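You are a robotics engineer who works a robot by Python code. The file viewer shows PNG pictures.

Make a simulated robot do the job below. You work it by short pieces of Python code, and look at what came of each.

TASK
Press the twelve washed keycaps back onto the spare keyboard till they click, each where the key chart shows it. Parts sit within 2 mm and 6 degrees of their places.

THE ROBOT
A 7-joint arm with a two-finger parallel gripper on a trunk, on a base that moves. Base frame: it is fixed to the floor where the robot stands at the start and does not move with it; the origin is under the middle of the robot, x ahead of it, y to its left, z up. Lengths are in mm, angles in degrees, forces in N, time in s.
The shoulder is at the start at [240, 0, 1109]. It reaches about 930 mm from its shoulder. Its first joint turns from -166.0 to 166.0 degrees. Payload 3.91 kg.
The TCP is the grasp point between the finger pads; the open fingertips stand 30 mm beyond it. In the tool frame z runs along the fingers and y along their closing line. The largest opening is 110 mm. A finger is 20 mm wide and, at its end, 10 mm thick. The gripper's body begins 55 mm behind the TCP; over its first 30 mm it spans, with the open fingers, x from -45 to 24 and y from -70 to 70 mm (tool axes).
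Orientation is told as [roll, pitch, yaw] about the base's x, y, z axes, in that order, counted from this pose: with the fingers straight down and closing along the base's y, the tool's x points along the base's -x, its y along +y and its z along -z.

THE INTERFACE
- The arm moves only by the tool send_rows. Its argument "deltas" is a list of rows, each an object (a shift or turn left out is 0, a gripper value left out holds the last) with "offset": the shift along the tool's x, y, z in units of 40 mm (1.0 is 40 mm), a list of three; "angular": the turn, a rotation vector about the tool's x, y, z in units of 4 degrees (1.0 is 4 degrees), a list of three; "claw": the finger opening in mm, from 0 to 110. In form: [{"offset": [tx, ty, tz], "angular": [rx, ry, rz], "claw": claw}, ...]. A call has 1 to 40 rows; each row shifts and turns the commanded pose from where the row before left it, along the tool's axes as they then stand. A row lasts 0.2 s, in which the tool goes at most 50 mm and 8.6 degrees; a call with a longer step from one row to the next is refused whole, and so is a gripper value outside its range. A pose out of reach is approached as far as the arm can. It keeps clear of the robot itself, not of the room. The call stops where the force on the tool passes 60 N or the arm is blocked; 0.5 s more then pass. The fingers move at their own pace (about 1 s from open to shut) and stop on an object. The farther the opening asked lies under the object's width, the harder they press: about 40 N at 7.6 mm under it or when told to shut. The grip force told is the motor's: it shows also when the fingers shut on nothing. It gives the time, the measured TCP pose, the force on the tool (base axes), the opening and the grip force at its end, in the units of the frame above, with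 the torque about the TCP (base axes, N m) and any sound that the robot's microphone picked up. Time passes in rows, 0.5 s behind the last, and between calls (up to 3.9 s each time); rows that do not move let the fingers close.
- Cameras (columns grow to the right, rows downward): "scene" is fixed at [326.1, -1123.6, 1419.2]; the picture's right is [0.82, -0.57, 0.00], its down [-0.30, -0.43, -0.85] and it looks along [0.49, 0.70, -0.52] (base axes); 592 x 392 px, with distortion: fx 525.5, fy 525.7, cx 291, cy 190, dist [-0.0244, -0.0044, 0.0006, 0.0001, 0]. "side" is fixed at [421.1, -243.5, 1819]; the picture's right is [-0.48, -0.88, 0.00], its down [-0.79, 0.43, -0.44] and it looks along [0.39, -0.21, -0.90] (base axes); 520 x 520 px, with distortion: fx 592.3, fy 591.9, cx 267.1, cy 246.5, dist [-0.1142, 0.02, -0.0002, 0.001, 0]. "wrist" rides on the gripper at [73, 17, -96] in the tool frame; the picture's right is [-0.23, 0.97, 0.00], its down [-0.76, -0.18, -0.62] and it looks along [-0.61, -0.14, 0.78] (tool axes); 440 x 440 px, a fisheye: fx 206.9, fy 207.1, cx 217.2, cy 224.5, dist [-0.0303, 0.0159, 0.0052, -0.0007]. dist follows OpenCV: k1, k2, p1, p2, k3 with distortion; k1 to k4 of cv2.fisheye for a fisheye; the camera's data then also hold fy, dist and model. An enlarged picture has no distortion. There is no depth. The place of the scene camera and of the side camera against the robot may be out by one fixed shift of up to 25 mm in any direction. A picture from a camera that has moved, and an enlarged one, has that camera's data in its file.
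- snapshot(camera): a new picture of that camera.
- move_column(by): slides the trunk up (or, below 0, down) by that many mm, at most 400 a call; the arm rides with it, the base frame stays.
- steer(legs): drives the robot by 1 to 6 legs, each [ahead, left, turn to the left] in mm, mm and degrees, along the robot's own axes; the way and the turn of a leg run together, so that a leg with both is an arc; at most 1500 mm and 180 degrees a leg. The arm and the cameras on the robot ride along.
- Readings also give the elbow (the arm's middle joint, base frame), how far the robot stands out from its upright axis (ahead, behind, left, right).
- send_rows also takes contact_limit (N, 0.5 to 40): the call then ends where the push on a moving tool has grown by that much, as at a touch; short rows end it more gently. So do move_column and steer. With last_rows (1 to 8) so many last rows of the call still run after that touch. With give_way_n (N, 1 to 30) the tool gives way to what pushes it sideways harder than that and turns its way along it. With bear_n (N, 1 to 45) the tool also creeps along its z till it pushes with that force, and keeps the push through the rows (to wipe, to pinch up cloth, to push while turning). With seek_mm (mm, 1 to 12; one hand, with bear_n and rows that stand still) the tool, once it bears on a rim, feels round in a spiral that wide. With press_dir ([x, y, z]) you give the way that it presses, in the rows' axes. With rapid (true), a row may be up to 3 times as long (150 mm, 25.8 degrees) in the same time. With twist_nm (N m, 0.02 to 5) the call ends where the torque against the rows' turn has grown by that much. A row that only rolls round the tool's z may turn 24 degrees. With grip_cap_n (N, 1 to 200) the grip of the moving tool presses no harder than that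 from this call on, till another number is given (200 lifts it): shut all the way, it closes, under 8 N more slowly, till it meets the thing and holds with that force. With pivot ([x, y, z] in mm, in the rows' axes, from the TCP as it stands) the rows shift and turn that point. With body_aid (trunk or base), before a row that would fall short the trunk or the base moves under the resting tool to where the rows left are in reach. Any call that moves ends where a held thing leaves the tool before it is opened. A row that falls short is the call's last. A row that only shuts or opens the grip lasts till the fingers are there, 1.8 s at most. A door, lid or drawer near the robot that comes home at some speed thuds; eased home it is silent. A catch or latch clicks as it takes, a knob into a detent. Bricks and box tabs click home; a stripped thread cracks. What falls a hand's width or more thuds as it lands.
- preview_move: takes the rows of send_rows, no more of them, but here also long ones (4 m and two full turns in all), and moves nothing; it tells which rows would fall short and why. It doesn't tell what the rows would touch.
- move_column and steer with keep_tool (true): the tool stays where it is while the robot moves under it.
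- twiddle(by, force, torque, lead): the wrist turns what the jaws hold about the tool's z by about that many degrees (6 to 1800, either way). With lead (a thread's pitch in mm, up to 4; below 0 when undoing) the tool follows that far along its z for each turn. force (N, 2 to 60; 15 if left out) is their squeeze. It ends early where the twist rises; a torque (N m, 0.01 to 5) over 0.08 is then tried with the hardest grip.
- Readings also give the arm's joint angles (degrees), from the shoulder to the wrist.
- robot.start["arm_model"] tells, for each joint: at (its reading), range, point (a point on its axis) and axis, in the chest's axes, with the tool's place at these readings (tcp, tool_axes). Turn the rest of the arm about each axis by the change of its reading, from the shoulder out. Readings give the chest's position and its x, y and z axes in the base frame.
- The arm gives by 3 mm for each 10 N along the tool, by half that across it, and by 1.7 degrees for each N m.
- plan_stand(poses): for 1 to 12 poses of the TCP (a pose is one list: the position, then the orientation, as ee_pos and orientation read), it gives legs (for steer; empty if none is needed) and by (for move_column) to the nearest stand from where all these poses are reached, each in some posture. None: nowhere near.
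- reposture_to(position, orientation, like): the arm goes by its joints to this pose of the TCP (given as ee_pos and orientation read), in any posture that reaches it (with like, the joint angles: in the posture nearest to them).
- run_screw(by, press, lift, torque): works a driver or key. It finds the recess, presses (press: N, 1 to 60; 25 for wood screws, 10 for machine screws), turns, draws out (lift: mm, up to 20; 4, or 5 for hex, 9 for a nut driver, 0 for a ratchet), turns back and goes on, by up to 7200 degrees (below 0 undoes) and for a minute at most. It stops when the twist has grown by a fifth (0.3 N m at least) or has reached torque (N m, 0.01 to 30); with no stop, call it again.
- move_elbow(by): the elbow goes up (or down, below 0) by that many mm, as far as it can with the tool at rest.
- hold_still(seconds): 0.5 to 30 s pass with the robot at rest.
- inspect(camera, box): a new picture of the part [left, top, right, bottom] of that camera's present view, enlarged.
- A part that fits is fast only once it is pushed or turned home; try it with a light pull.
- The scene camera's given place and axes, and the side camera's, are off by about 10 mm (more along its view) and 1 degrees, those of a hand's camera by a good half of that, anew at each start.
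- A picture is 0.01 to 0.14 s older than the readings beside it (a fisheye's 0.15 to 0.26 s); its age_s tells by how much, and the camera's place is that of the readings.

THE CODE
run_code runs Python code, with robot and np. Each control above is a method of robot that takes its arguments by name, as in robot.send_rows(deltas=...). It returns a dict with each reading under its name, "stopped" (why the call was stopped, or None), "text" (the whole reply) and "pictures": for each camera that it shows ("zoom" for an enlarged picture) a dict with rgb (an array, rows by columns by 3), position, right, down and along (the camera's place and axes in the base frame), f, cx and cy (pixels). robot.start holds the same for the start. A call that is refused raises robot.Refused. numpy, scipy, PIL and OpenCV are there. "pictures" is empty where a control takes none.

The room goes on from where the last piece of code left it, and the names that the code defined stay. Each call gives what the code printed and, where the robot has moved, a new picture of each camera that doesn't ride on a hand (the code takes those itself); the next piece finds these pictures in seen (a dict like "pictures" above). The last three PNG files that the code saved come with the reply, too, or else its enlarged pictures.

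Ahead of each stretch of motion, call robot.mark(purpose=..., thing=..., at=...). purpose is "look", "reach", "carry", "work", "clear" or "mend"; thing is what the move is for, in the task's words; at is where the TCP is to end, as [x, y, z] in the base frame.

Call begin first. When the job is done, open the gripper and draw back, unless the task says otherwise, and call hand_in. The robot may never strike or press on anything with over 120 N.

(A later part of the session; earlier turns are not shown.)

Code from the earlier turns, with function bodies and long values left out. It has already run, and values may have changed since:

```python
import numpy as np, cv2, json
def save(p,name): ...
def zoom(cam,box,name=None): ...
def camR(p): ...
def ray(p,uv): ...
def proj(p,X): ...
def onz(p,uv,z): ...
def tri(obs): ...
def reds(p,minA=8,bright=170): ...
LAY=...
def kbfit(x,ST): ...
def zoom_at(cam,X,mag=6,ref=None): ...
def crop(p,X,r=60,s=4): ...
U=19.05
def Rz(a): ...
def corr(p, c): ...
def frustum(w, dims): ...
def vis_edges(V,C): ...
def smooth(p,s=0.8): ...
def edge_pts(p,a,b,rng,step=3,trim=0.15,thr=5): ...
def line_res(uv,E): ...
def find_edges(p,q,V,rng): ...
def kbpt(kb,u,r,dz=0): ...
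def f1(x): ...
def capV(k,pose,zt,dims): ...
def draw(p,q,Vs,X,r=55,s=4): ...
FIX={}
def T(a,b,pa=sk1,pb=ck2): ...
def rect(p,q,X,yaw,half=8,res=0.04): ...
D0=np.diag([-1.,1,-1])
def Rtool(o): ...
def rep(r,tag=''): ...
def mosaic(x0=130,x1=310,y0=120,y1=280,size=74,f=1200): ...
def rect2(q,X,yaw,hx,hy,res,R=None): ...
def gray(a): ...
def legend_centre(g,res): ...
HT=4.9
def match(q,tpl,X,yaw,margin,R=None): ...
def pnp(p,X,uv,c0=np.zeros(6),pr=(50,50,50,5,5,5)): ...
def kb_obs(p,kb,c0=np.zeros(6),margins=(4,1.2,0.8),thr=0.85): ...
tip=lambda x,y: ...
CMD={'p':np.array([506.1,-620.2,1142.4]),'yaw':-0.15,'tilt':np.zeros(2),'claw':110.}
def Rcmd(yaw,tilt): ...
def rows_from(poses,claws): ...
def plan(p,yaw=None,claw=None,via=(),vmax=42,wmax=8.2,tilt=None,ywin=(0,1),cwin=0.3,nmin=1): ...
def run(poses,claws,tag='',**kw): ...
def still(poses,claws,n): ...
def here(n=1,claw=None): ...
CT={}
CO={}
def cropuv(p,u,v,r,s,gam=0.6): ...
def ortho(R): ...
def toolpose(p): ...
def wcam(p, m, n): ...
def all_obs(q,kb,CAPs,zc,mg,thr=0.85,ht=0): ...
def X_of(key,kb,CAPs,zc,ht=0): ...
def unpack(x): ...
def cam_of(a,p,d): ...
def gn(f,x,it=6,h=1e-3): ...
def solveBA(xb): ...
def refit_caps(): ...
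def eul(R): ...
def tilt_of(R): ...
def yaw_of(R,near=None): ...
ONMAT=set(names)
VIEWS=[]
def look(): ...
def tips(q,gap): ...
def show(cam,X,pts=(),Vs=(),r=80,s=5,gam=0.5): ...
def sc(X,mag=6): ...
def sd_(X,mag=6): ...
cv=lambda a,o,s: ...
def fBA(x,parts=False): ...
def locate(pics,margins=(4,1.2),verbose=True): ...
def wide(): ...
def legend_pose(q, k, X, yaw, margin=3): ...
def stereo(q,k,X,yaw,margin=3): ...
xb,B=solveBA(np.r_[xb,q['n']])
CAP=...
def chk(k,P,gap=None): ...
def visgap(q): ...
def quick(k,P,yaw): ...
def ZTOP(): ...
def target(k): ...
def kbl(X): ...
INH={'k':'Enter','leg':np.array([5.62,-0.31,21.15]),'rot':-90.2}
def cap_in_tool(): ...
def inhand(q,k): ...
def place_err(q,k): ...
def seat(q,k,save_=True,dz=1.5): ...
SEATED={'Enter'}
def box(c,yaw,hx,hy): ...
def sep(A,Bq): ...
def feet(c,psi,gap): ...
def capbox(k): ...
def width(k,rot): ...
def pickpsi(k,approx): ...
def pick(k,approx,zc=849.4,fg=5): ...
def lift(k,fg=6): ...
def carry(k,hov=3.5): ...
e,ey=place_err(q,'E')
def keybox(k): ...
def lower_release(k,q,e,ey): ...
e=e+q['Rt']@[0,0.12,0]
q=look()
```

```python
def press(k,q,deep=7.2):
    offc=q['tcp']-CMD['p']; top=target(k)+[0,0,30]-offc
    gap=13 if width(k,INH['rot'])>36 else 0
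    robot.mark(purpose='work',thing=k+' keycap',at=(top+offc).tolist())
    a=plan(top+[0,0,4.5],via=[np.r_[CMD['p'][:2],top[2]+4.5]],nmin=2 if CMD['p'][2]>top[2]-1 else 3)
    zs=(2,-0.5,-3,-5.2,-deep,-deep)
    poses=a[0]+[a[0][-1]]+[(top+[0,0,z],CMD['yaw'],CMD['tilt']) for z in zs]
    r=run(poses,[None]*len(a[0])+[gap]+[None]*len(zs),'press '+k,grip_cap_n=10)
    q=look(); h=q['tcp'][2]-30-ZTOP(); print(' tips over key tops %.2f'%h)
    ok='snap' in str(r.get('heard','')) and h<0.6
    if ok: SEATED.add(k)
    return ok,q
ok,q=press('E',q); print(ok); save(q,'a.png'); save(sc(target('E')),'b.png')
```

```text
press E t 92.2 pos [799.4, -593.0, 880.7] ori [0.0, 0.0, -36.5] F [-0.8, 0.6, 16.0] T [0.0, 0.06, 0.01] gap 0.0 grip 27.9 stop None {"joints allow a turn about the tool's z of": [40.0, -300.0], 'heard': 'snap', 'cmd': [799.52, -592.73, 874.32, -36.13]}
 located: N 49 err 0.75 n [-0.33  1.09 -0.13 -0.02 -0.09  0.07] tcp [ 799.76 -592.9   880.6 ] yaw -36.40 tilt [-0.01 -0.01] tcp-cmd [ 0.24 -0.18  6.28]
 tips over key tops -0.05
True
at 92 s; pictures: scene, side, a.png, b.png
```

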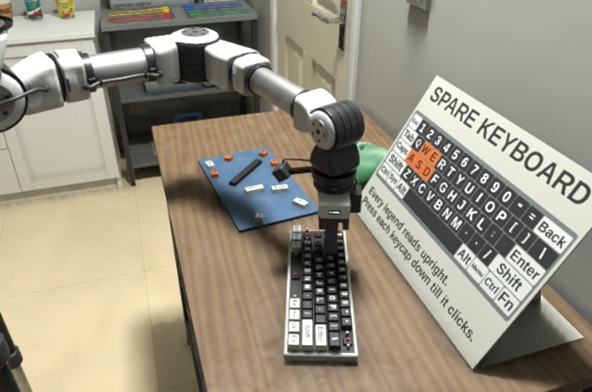

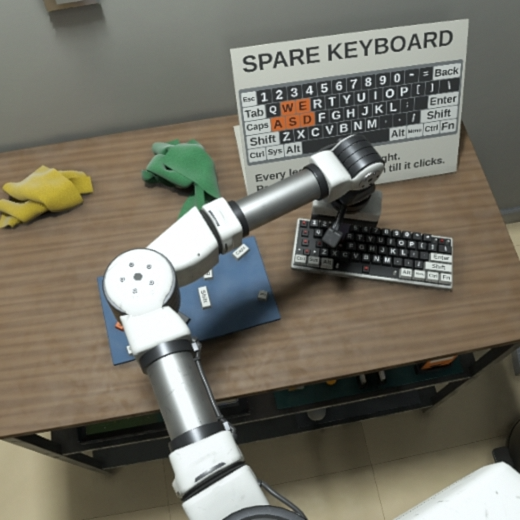

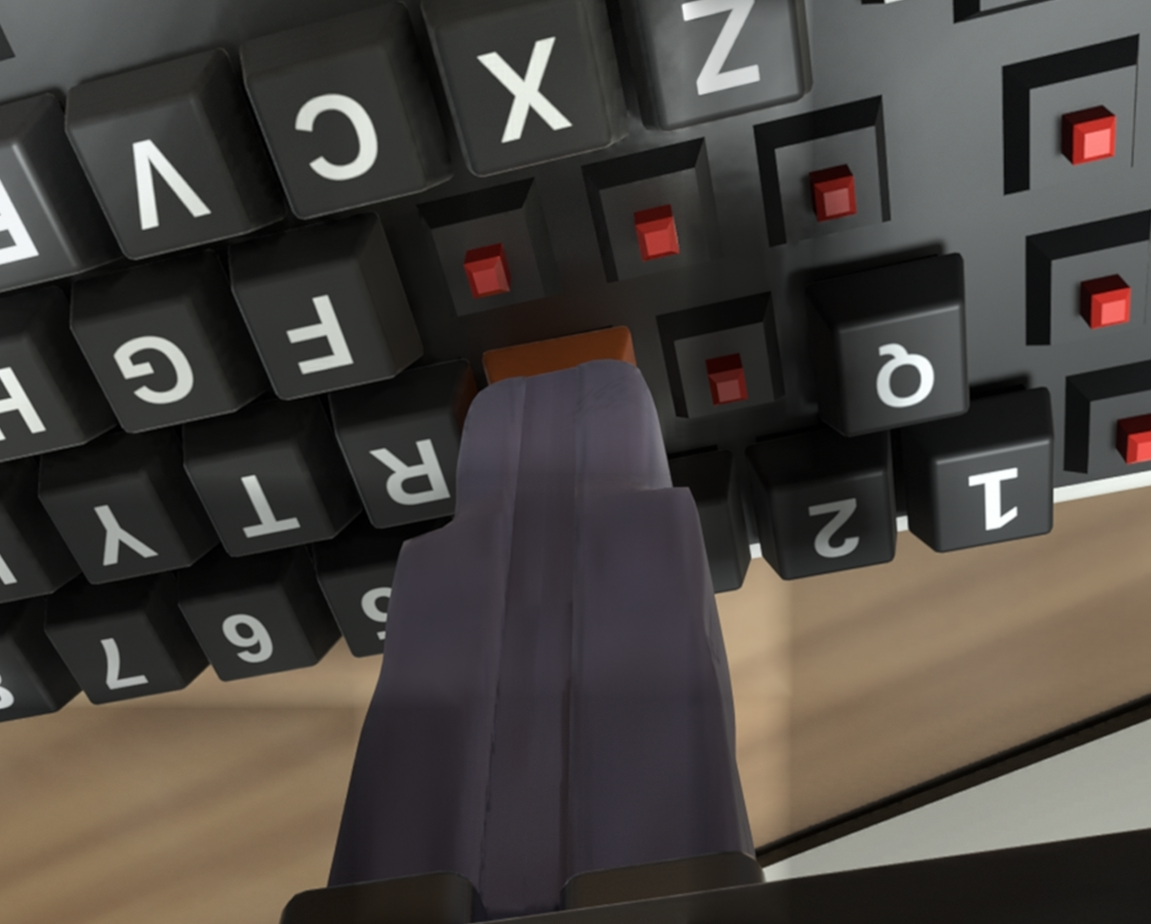

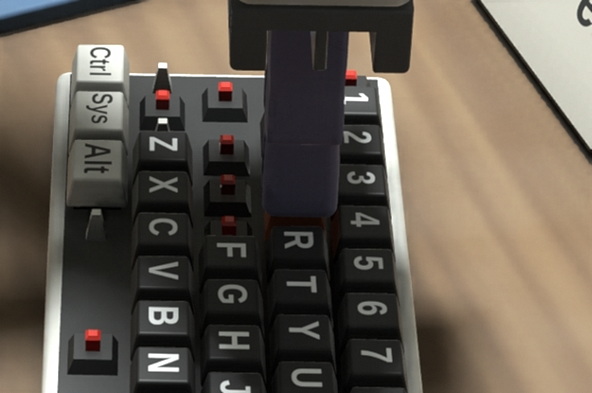

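```python
def remeasure(k):
    if k not in CT: return
    X=np.r_[CAP[k][:2],837.05]+Rz(CAP[k][2])@np.r_[CO[k],0]
    a=legend_pose(sc(X),k,X,CAP[k][2])
    if a and a[2]>0.85:
        print(' remeasure',k,(a[0]-X)[:2],'%.1f %.2f'%(a[1]-CAP[k][2],a[2]))
        if np.linalg.norm(a[0]-X)>0.8 or abs(a[1]-CAP[k][2])>2: CAP[k]=np.r_[CAP[k][:2]+(a[0]-X)[:2],a[1]]
    else: print(' remeasure',k,'hidden')
def fetch(k,ps,**kw):
    remeasure(k)
    r,w=pick(k,ps,fg=16,**kw)
    q=look(); save(q,'a.png'); inhand(q,k)
    if abs(r['finger_gap']-(w-0.7))>0.6: print('gap odd'); return None
    if not lift(k): return None
    r=carry(k)
    q=look(); save(q,'a.png'); save(sc(q['tcp']-[0,0,30]),'b.png')
    if r['stopped']: return None
    inhand(q,k); e,ey=place_err(q,k); return q,e,ey
res=fetch('Caps',16.4)
```

```text
remeasure Caps [0.3  0.08] -0.1 0.97
on mat Caps t 95.1 pos [866.2, -421.0, 858.2] ori [0.0, -0.8, 16.2] F [-1.3, 3.5, 20.5] T [-0.11, 0.16, -0.01] gap 36.9 grip 0.0 stop None {"joints allow a turn about the tool's z of": [80.0, -260.0], 'cmd': [866.83, -420.1, 849.4, 16.41]}
grip Caps t 96.5 pos [866.5, -420.5, 858.3] ori [0.0, -0.6, 16.2] F [1.0, 0.7, 20.5] T [-0.03, 0.17, -0.03] gap 31.8 grip 15.4 stop None {'mean force': [0.16, 1.37, 21.23], "joints allow a turn about the tool's z of": [80.0, -260.0], 'cmd': [866.83, -420.1, 849.4, 16.41]}
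 located: N 3 err 0.09 n [-0.11  1.51 -0.01  0.06 -0.01 -0.03] tcp [ 867.16 -420.39  858.26] yaw 16.34 tilt [ 0.11 -0.6 ] tcp-cmd [ 0.33 -0.29  8.86]
 in hand [ 6.59 -0.05 21.1 ] rot -90.40 score 0.91 centre [ 6.79 -0.2  21.1 ] uv [556.46 434.22]
lift Caps t 97.8 pos [866.5, -420.0, 860.9] ori [0.3, -0.5, 16.1] F [-0.1, -0.6, -0.1] T [-0.03, -0.05, -0.02] gap 31.8 grip 8.3 stop None {"joints allow a turn about the tool's z of": [80.0, -260.0], 'cmd': [866.83, -420.1, 861.0, 16.41]}
 held
hover Caps t 100.0 pos [823.5, -537.2, 882.5] ori [0.0, -0.1, -36.1] F [-0.4, -0.2, -0.7] T [0.01, 0.03, 0.01] gap 31.8 grip 7.9 stop None {'mean force': [0.39, -0.25, -0.28], "joints allow a turn about the tool's z of": [40.0, -300.0], 'cmd': [824.57, -537.41, 884.65, -35.86]}
 located: N 44 err 0.58 n [-0.76  0.05  0.55 -0.1   0.12 -0.02] tcp [ 824.5  -537.79  883.51] yaw -36.06 tilt [-0.04 -0.13] tcp-cmd [-0.08 -0.38 -1.14]
 in hand [ 6.59 -0.05 21.1 ] rot -90.43 score 0.95 centre [ 6.79 -0.2  21.1 ] uv [556.46 434.21]
 error u,v,z [0.44 0.21 2.85] yaw -0.23
at 100 s; pictures: scene, side, a.png, b.png
```

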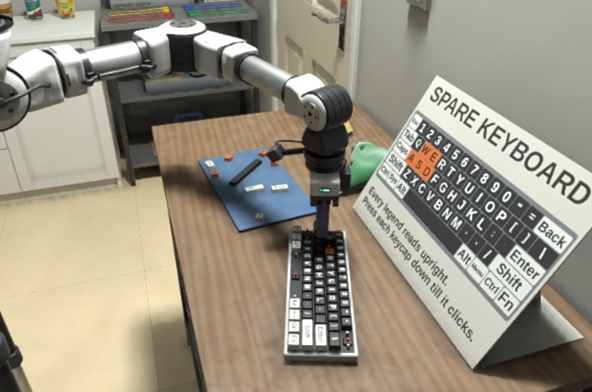

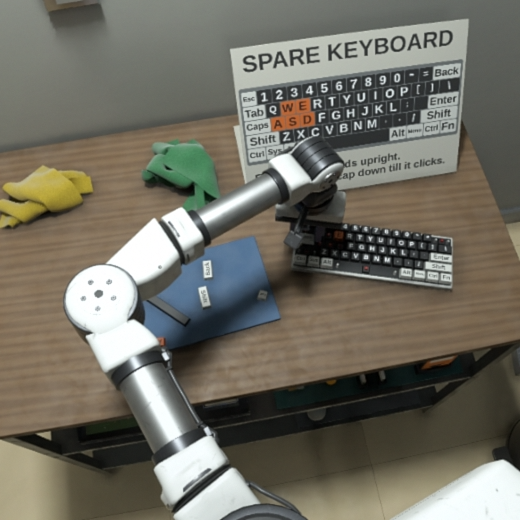

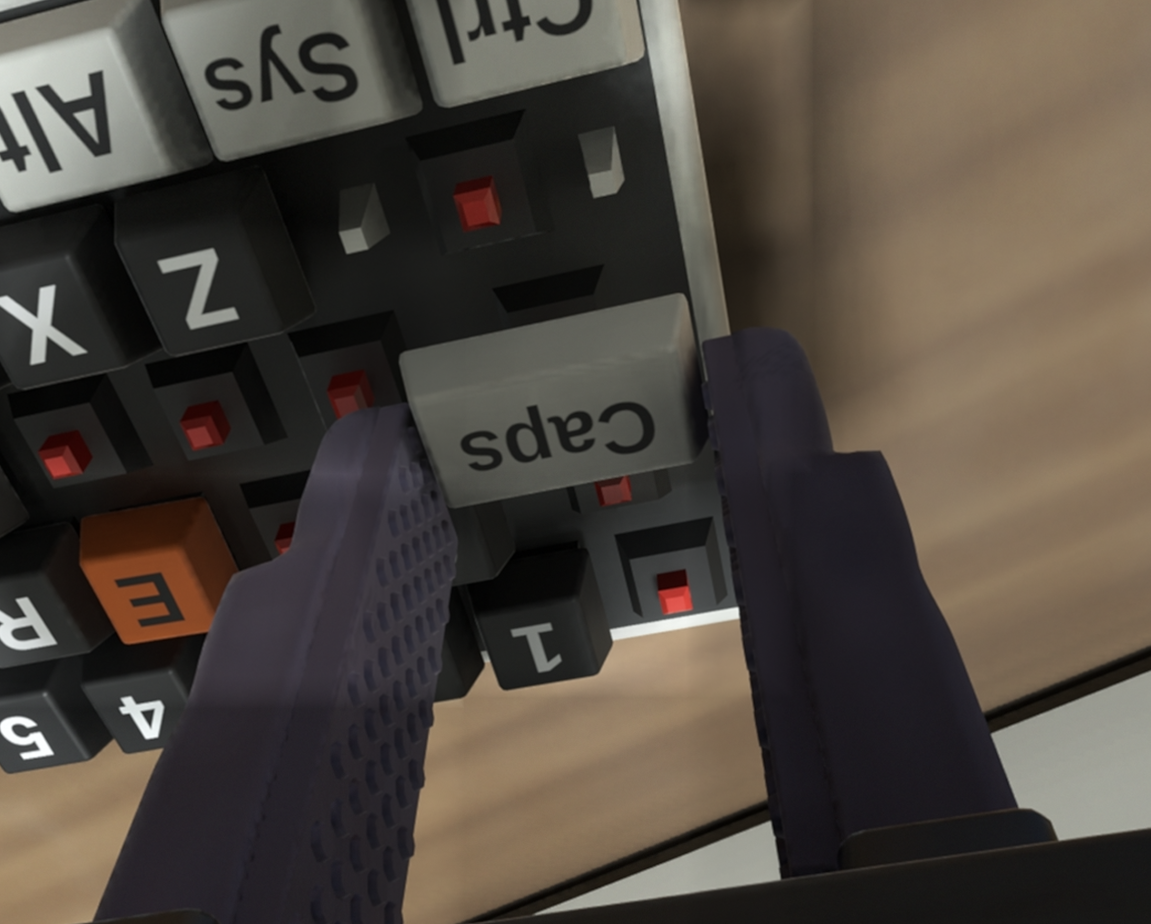

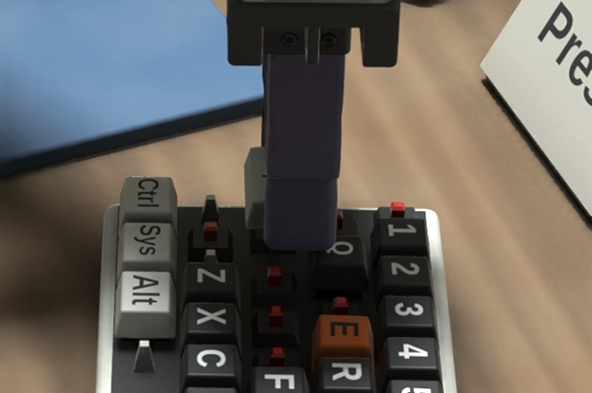

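```python
def finish(k,res,rot_ok=4):
    q,e,ey=res
    assert np.linalg.norm(e[:2])<2.5 and abs(ey)<3
    r=lower_release(k,q,e,ey)
    q=look(); st=seat(q,k); save(q,'a.png'); save(sc(target(k)),'b.png')
    if st is None or st[2]<0.85 or np.linalg.norm(st[0][:2])>0.7 or not -0.3<st[0][2]<2.4 or abs(st[1])>rot_ok: print('CHECK SEAT'); return False,q
    ok,q=press(k,q); save(sc(target(k)),'b.png'); print('SEATED' if ok else 'NO SNAP',k); return ok,q
q=res[0]
save(np.hstack([show(q,kbpt(B['kb'],*LAY[k][:2],0.45),[kbpt(B['kb'],*LAY[k][:2],0.45)],r=35,s=5,gam=0.8) for k in('Shift','S','D','Esc')]),'c.png')
ok,q=finish('Caps',res)
```

```text
release Caps t 102.0 pos [824.6, -538.0, 881.5] ori [0.2, -0.2, -35.6] F [0.6, 0.1, -0.2] T [0.01, 0.01, -0.01] gap 36.7 grip 0.1 stop None {'mean force': [-0.02, -0.14, -0.14], "joints allow a turn about the tool's z of": [40.0, -300.0], 'cmd': [824.67, -536.93, 882.2, -35.63]}
 located: N 43 err 0.67 n [ 0.42  0.65 -0.42 -0.12  0.01  0.06] tcp [ 825.1  -536.63  880.99] yaw -35.47 tilt [-0.06 -0.19] tcp-cmd [ 0.43  0.3  -1.21]
 seat Caps offset u,v,z (if centred) [ 0.21 -0.06  0.73] yaw 0.26 score 0.97
press Caps t 106.7 pos [817.1, -533.2, 880.0] ori [0.3, -0.4, -35.5] F [-0.3, 1.7, 14.8] T [0.03, 0.08, -0.03] gap 0.2 grip 27.5 stop None {"joints allow a turn about the tool's z of": [40.0, -300.0], 'heard': 'snap', 'cmd': [818.62, -533.79, 874.66, -35.63]}
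 located: N 38 err 0.68 n [-0.39  0.65  0.53 -0.05  0.02 -0.01] tcp [ 818.51 -533.62  880.52] yaw -35.47 tilt [-0.14 -0.33] tcp-cmd [-0.12  0.17  5.85]
 tips over key tops -0.13
SEATED Caps
at 107 s; pictures: scene, side, c.png, a.png, b.png
```

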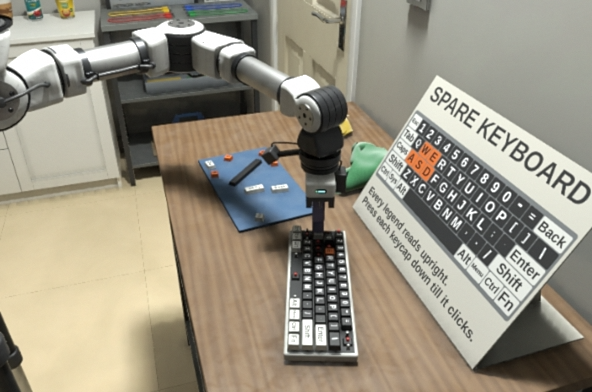

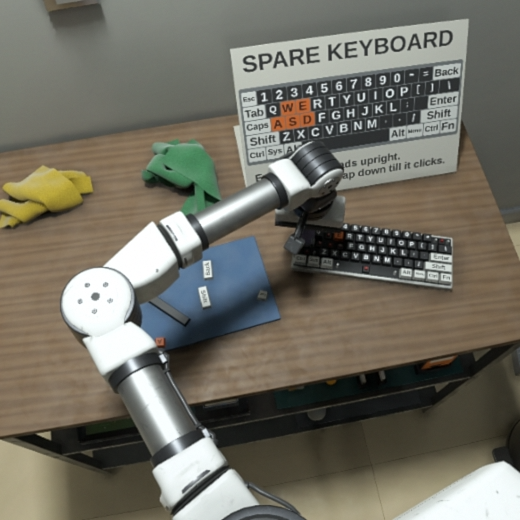

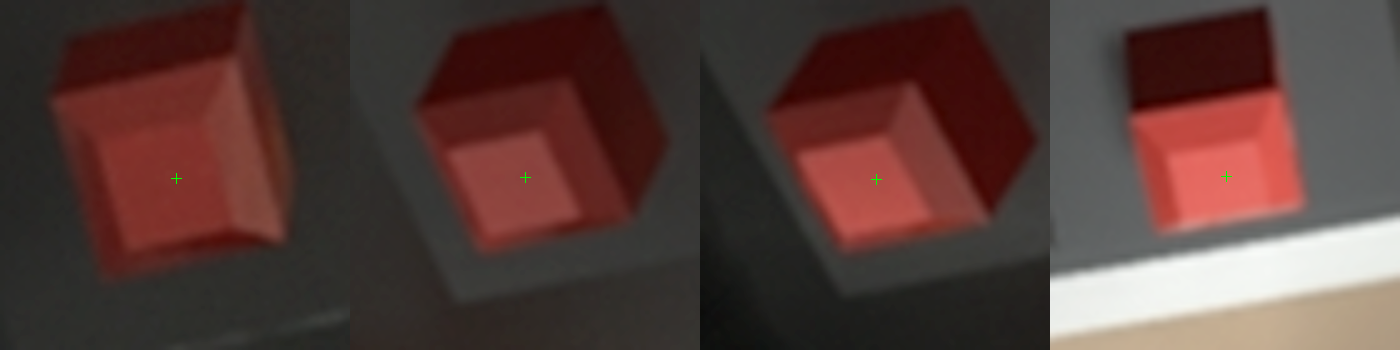

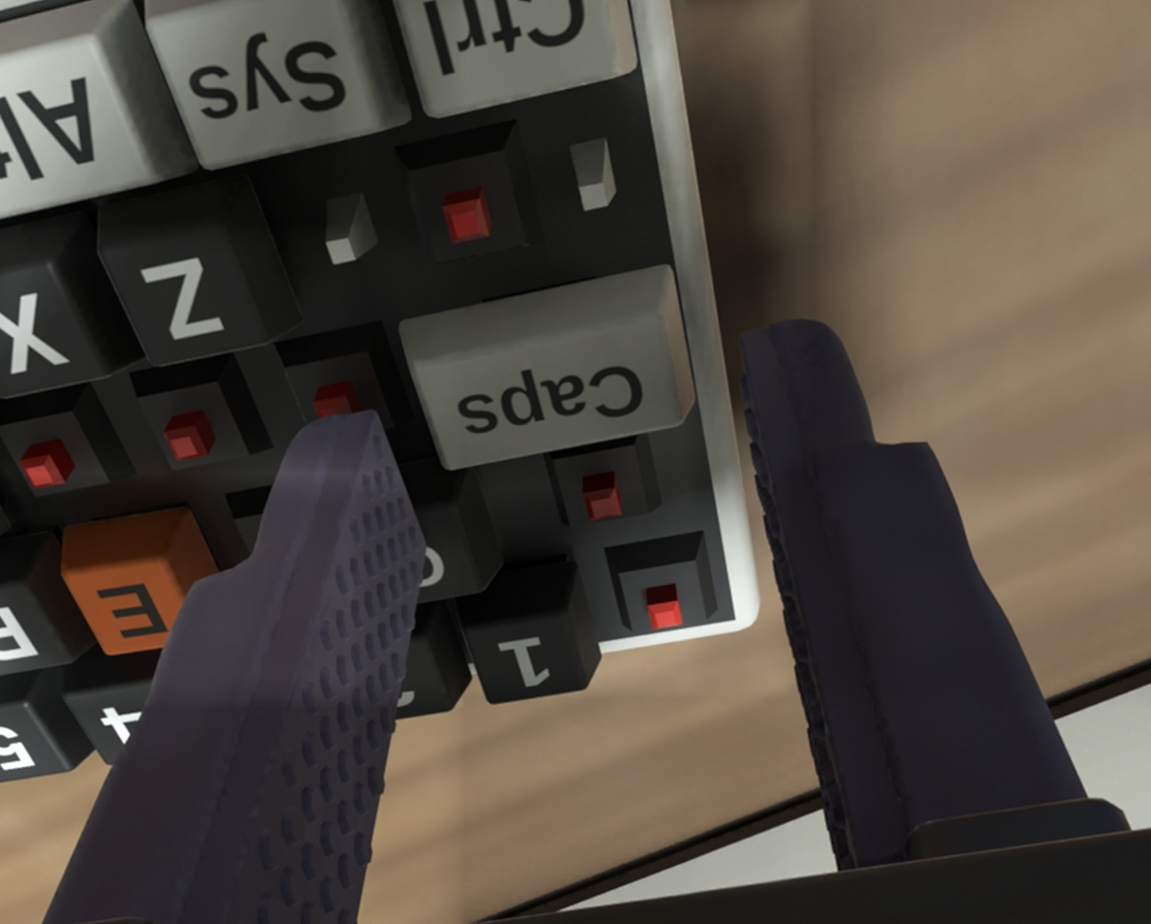

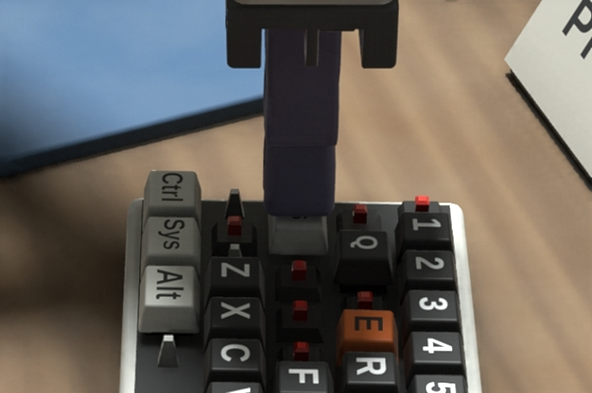

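```python
def target(k):
    u=LAY[k][0]; return kbpt(B['kb'],u+np.interp(u,[3,14],[0.23,0.03])/U,LAY[k][1],HT+B['ht'])
res=fetch('D',-24.5)
if res: ok,q=finish('D',res)
```

```text
remeasure D hidden
on mat D t 110.0 pos [915.1, -256.9, 857.6] ori [0.1, -0.3, -24.8] F [-3.4, 2.0, 19.7] T [0.08, 0.27, 0.02] gap 23.1 grip 0.1 stop None {"joints allow a turn about the tool's z of": [20.0, -330.0], 'cmd': [913.45, -256.24, 849.4, -24.6]}
grip D t 111.4 pos [915.3, -257.4, 857.6] ori [0.1, -0.5, -24.9] F [-2.2, 0.1, 21.0] T [0.03, 0.2, 0.0] gap 17.6 grip 14.1 stop None {'mean force': [-2.96, 1.11, 20.77], "joints allow a turn about the tool's z of": [20.0, -330.0], 'cmd': [913.45, -256.24, 849.4, -24.6]}
 located: N 3 err 0.69 n [-1.22  2.16  0.18 -0.01  0.   -0.12] tcp [ 913.86 -256.98  858.18] yaw -24.82 tilt [-0.13 -0.38] tcp-cmd [ 0.41 -0.74  8.78]
 in hand [ 7.49 -0.3  21.1 ] rot -89.97 score 0.96 centre [ 7.64 -0.35 21.1 ] uv [552.22 427.39]
lift D t 112.6 pos [914.0, -257.4, 860.7] ori [0.1, -0.5, -24.9] F [0.4, -0.6, 0.2] T [-0.02, -0.03, 0.01] gap 17.3 grip 7.5 stop None {"joints allow a turn about the tool's z of": [20.0, -330.0], 'cmd': [913.45, -256.24, 861.0, -24.6]}
 held
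hover D t 115.9 pos [786.8, -589.7, 882.1] ori [-0.1, 0.1, -36.2] F [0.2, 0.1, 0.9] T [-0.02, 0.01, 0.02] gap 17.3 grip 6.8 stop None {'mean force': [-0.2, 0.27, -0.71], "joints allow a turn about the tool's z of": [40.0, -300.0], 'cmd': [787.16, -589.84, 884.65, -36.29]}
 located: N 42 err 0.66 n [ 0.8   1.39  0.28 -0.06  0.04 -0.04] tcp [ 787.66 -589.52  883.82] yaw -36.12 tilt [-0.02  0.19] tcp-cmd [ 0.5   0.32 -0.83]
 in hand [ 8.   -1.19 21.1 ] rot -90.29 score 0.86 centre [ 8.15 -1.24 21.1 ] uv [542.93 424.85]
 error u,v,z [ 0.57 -0.39  3.2 ] yaw -0.15
release D t 118.1 pos [787.9, -588.3, 880.8] ori [-0.1, 0.0, -36.2] F [0.0, 0.5, 0.4] T [0.0, 0.01, -0.02] gap 25.2 grip 0.1 stop None {'mean force': [0.05, -0.12, 0.13], "joints allow a turn about the tool's z of": [40.0, -300.0], 'cmd': [787.81, -589.62, 881.85, -36.14]}
 located: N 39 err 0.71 n [-0.17  1.49 -0.46 -0.14  0.07  0.06] tcp [ 788.24 -588.92  880.77] yaw -36.14 tilt [-0.1   0.12] tcp-cmd [ 0.43  0.7  -1.08]
 seat D offset u,v,z (if centred) [-0.15  0.05  1.23] yaw 0.48 score 0.97
press D t 121.8 pos [780.7, -587.1, 880.0] ori [0.0, -0.1, -36.1] F [-1.6, 1.8, 15.3] T [0.08, 0.01, 0.01] gap 0.0 grip 19.2 stop None {"joints allow a turn about the tool's z of": [40.0, -300.0], 'heard': 'snap', 'cmd': [780.47, -586.21, 874.53, -36.14]}
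 located: N 44 err 0.67 n [-0.16  1.43  0.13  0.    0.02 -0.02] tcp [ 780.93 -585.74  880.62] yaw -36.11 tilt [-0.23 -0.04] tcp-cmd [0.46 0.47 6.08]
 tips over key tops -0.03
SEATED D
at 122 s; pictures: scene, side, a.png, b.png
```

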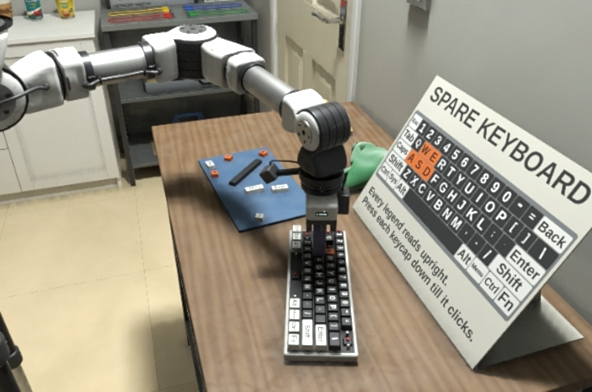

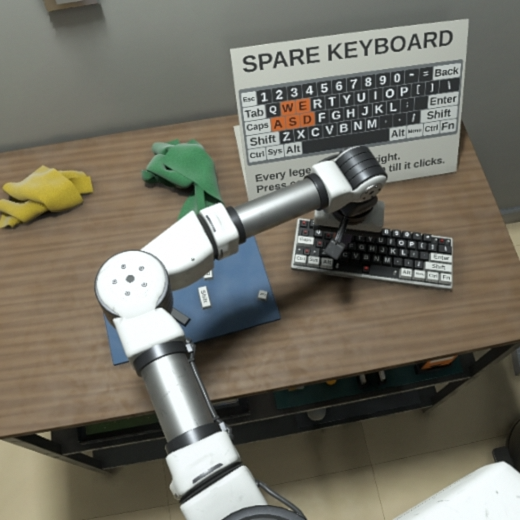

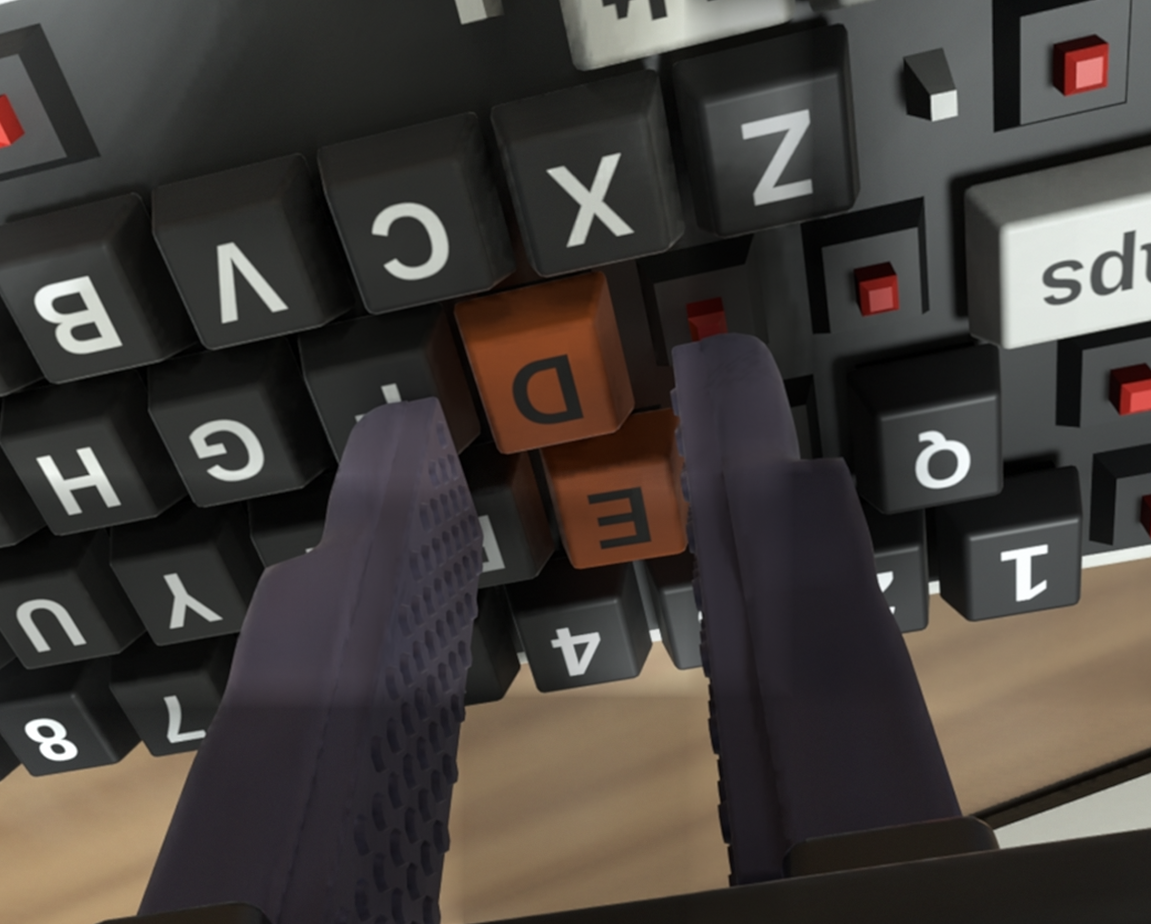

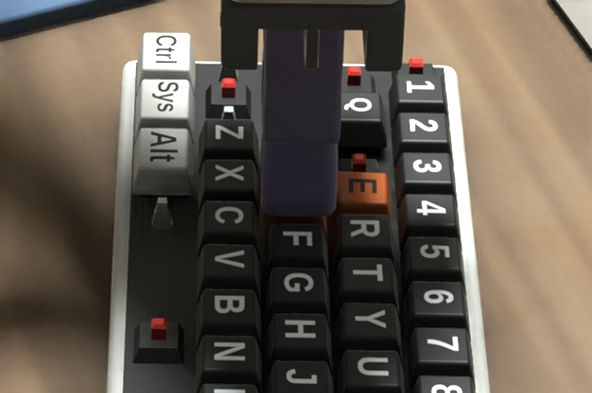

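```python
def vt(t): return [v[1] for v in VIEWS if abs(v[0][0]['read']['time_s']-t)<0.05][-1]
ims=[cropuv(vt(t),555,410,120,3,0.55) for t in(111.4,115.9,82.7,86.4)]
save(np.vstack([np.hstack(ims[:2]),np.hstack(ims[2:])]),'a.png')
```

```text
at 122 s; pictures: a.png
```

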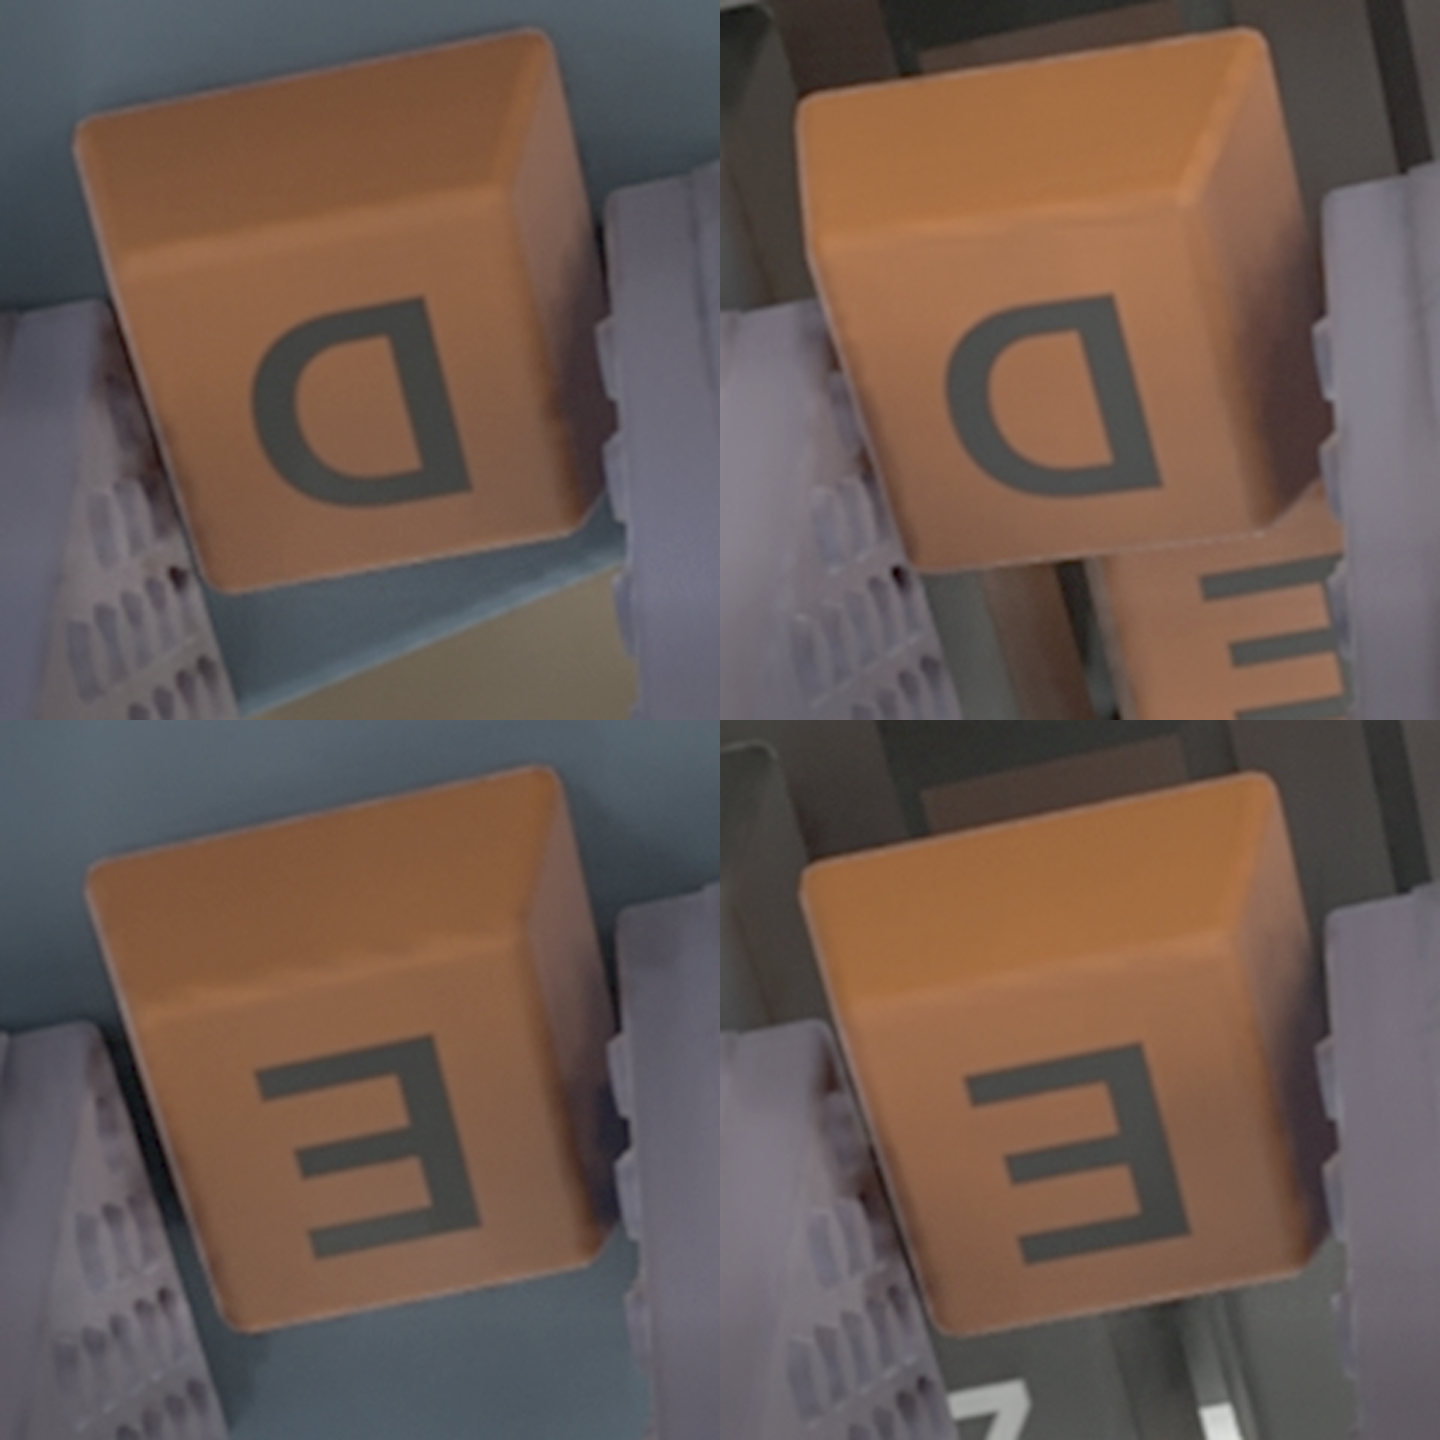

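```python
def pick(k,approx,zc=848.2,fg=17,xo=5.5):
    ps=pickpsi(k,approx); rot=(CAP[k][2]-ps+180)%360-180; w=width(k,rot)
    xh=-Rz(ps)[:,0]; ax=np.cross([0,0,1],xh)[:2]; tl=np.array([0.22,0.48])+1.15*ax
    tgt=np.r_[CAP[k][:2]+[0.1,0],860]-xo*xh; p0=CMD['p']
    up=np.r_[p0[:2],915]
    robot.mark(purpose='reach',thing=k+' keycap',at=[*tgt[:2],858])
    poses,claws=plan(tgt,ps,w+4.5,via=[up,up,tgt+[0,0,65],tgt+[0,0,55],tgt+[0,0,45]],vmax=38,tilt=tl,ywin=(0.08,0.85),cwin=0.2)
    poses+=[(np.r_[tgt[:2],z],ps,tl) for z in(856,852,zc,zc)]; claws+=[None]*4
    pv=robot.preview_move(deltas=rows_from(poses,claws))['text']
    if 'every row' not in pv: print(pv); raise RuntimeError('reach')
    r=run(poses,claws,'on mat '+k,grip_cap_n=fg)
    assert not r['stopped']
    assert r['wrist_force'][2]<32, 'landed on something'
    INH.update(k=k,leg=np.array([xo,0,21.1]),rot=rot); ONMAT.discard(k)
    r=run(*still(*here(1,0),2),'grip '+k)
    return r,w
def fetch(k,ps,**kw):
    remeasure(k)
    r,w=pick(k,ps,**kw)
    q=look(); save(q,'c.png'); inhand(q,k); leg0=INH['leg'].copy()
    if abs(r['finger_gap']-(w-0.7))>0.6: print('gap odd'); return None
    if not lift(k): return None
    r=carry(k)
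    q=look(); save(q,'a.png'); save(sc(q['tcp']-[0,0,30]),'b.png')
    if r['stopped']: return None
    inhand(q,k); INH['leg']=(INH['leg']+leg0)/2; e,ey=place_err(q,k); return q,e,ey
res=fetch('A',-24.3)
```

```text
remeasure A [ 0.1  -0.17] 0.1 0.96
on mat A t 125.3 pos [777.8, -221.9, 857.5] ori [0.1, -0.6, -24.5] F [-0.5, 0.3, 24.7] T [0.09, 0.26, 0.0] gap 22.9 grip 0.0 stop None {"joints allow a turn about the tool's z of": [30.0, -320.0], 'cmd': [777.58, -223.18, 848.2, -24.36]}
grip A t 126.7 pos [777.4, -222.3, 857.4] ori [0.1, -0.5, -24.5] F [-0.2, 1.1, 24.0] T [0.06, 0.23, -0.01] gap 17.2 grip 16.5 stop None {'mean force': [-0.41, 1.07, 24.98], "joints allow a turn about the tool's z of": [30.0, -320.0], 'cmd': [777.58, -223.18, 848.2, -24.36]}
 located: N 1 err 0.09 n [-0.64  0.55 -0.18 -0.01  0.01  0.03] tcp [ 777.84 -223.28  858.17] yaw -24.39 tilt [-0.11 -0.53] tcp-cmd [ 0.25 -0.1   9.97]
 in hand [ 5.83  0.05 21.1 ] rot 90.35 score 0.97 centre [ 5.68  0.3  21.1 ] uv [559.07 440.19]
lift A t 127.9 pos [778.2, -224.0, 859.9] ori [0.1, -0.5, -24.5] F [0.0, 0.0, 0.0] T [0.06, -0.01, 0.0] gap 17.4 grip 8.2 stop None {"joints allow a turn about the tool's z of": [30.0, -320.0], 'cmd': [777.58, -223.18, 861.0, -24.36]}
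 held
hover A t 133.1 pos [798.3, -551.8, 883.7] ori [-0.2, -0.1, 143.1] F [-0.6, 0.0, -0.3] T [0.0, 0.03, -0.03] gap 17.4 grip 8.4 stop None {'mean force': [-0.08, -0.37, -0.09], "joints allow a turn about the tool's z of": [220.0, -120.0], 'cmd': [798.94, -551.28, 884.65, 143.39]}
 located: N 48 err 0.67 n [ 1.37  2.52  1.59 -0.03 -0.01  0.06] tcp [ 799.83 -551.    883.79] yaw 143.28 tilt [ 0.1  -0.05] tcp-cmd [ 0.88  0.28 -0.86]
 in hand [ 5.76  0.05 21.1 ] rot 90.32 score 0.89 centre [ 5.62  0.3  21.1 ] uv [559.24 440.68]
 error u,v,z [-0.65  0.49  3.13] yaw -0.13
at 133 s; pictures: scene, side, c.png, a.png, b.png
```

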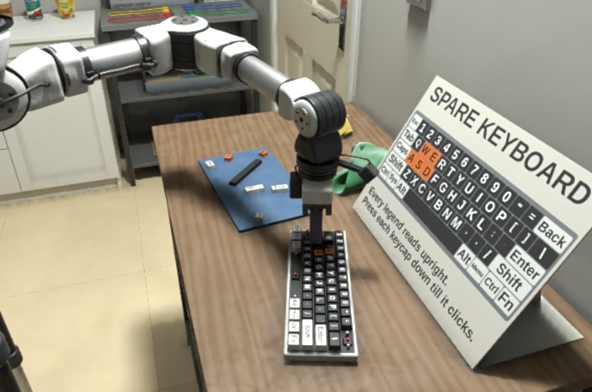

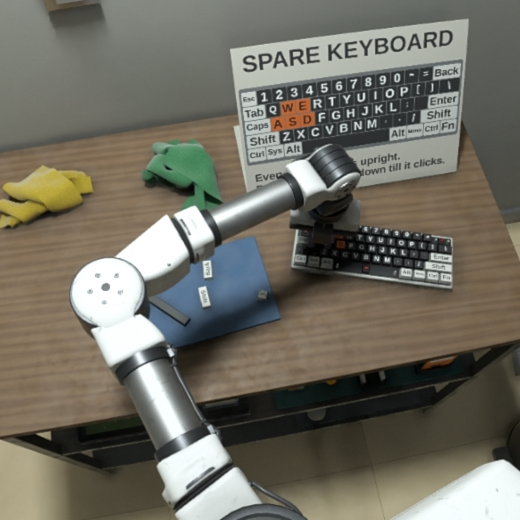

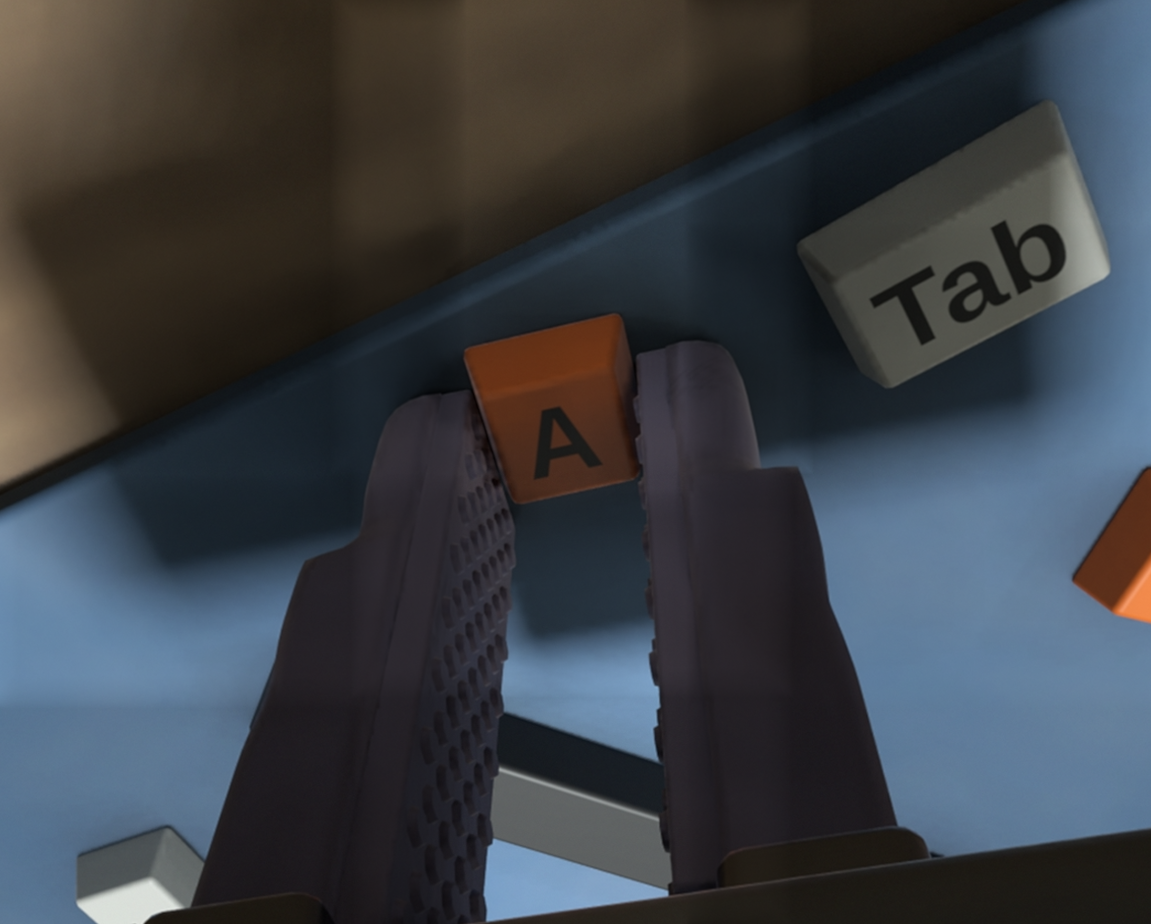

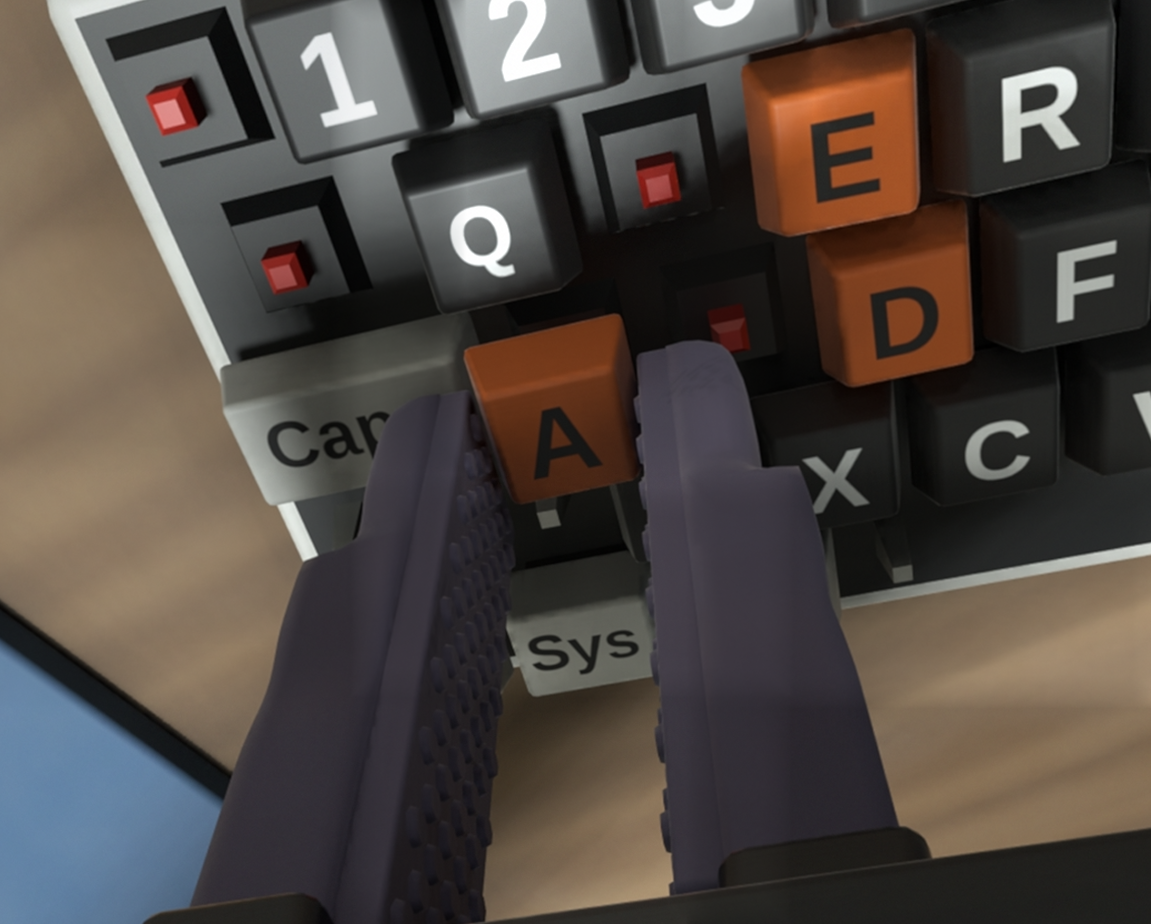

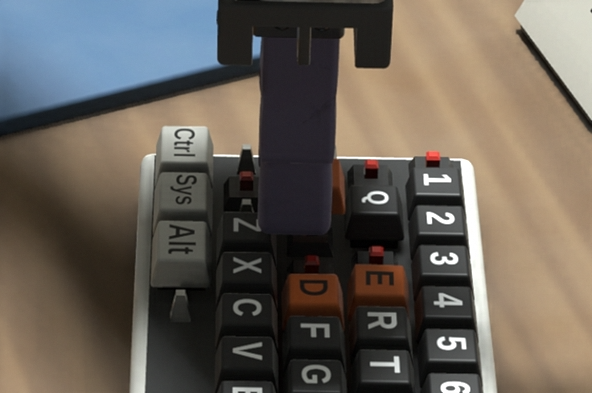

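```python
for k in('A','S','W','Tab','Esc','Shift'): CO[k]=CO[k]*[0.3,0.5]
CO['Back']=np.array([0.3,0.15])
q=res[0]; e,ey=place_err(q,'A')
ok,q=finish('A',(q,e,ey))
```

```text
error u,v,z [-0.83  0.56  3.13] yaw -0.13
release A t 134.8 pos [798.5, -551.5, 881.3] ori [0.0, -0.2, 143.6] F [-0.3, 0.8, 0.7] T [0.0, 0.01, 0.03] gap 21.5 grip 0.1 stop None {'mean force': [0.14, 0.25, -0.14], "joints allow a turn about the tool's z of": [220.0, -120.0], 'cmd': [798.0, -551.61, 881.91, 143.52]}
 located: N 45 err 0.69 n [ 1.11  0.15 -0.37 -0.03 -0.01  0.01] tcp [ 798.85 -551.66  880.79] yaw 143.65 tilt [ 0.02 -0.11] tcp-cmd [ 0.85 -0.05 -1.12]
 seat A offset u,v,z (if centred) [-0.16  0.05  1.58] yaw -1.54 score 0.94
press A t 138.3 pos [801.6, -555.9, 880.1] ori [0.0, -0.1, 143.6] F [-2.1, 1.9, 14.7] T [0.07, 0.01, 0.0] gap 0.0 grip 30.8 stop None {"joints allow a turn about the tool's z of": [220.0, -120.0], 'heard': 'snap', 'cmd': [802.57, -554.76, 874.57, 143.52]}
 located: N 45 err 0.76 n [-0.16  0.42  0.11 -0.04  0.06 -0.02] tcp [ 803.48 -555.12  880.59] yaw 143.63 tilt [-0.07 -0.17] tcp-cmd [ 0.91 -0.36  6.02]
 tips over key tops -0.06
SEATED A
at 138 s; pictures: scene, side, a.png, b.png
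```

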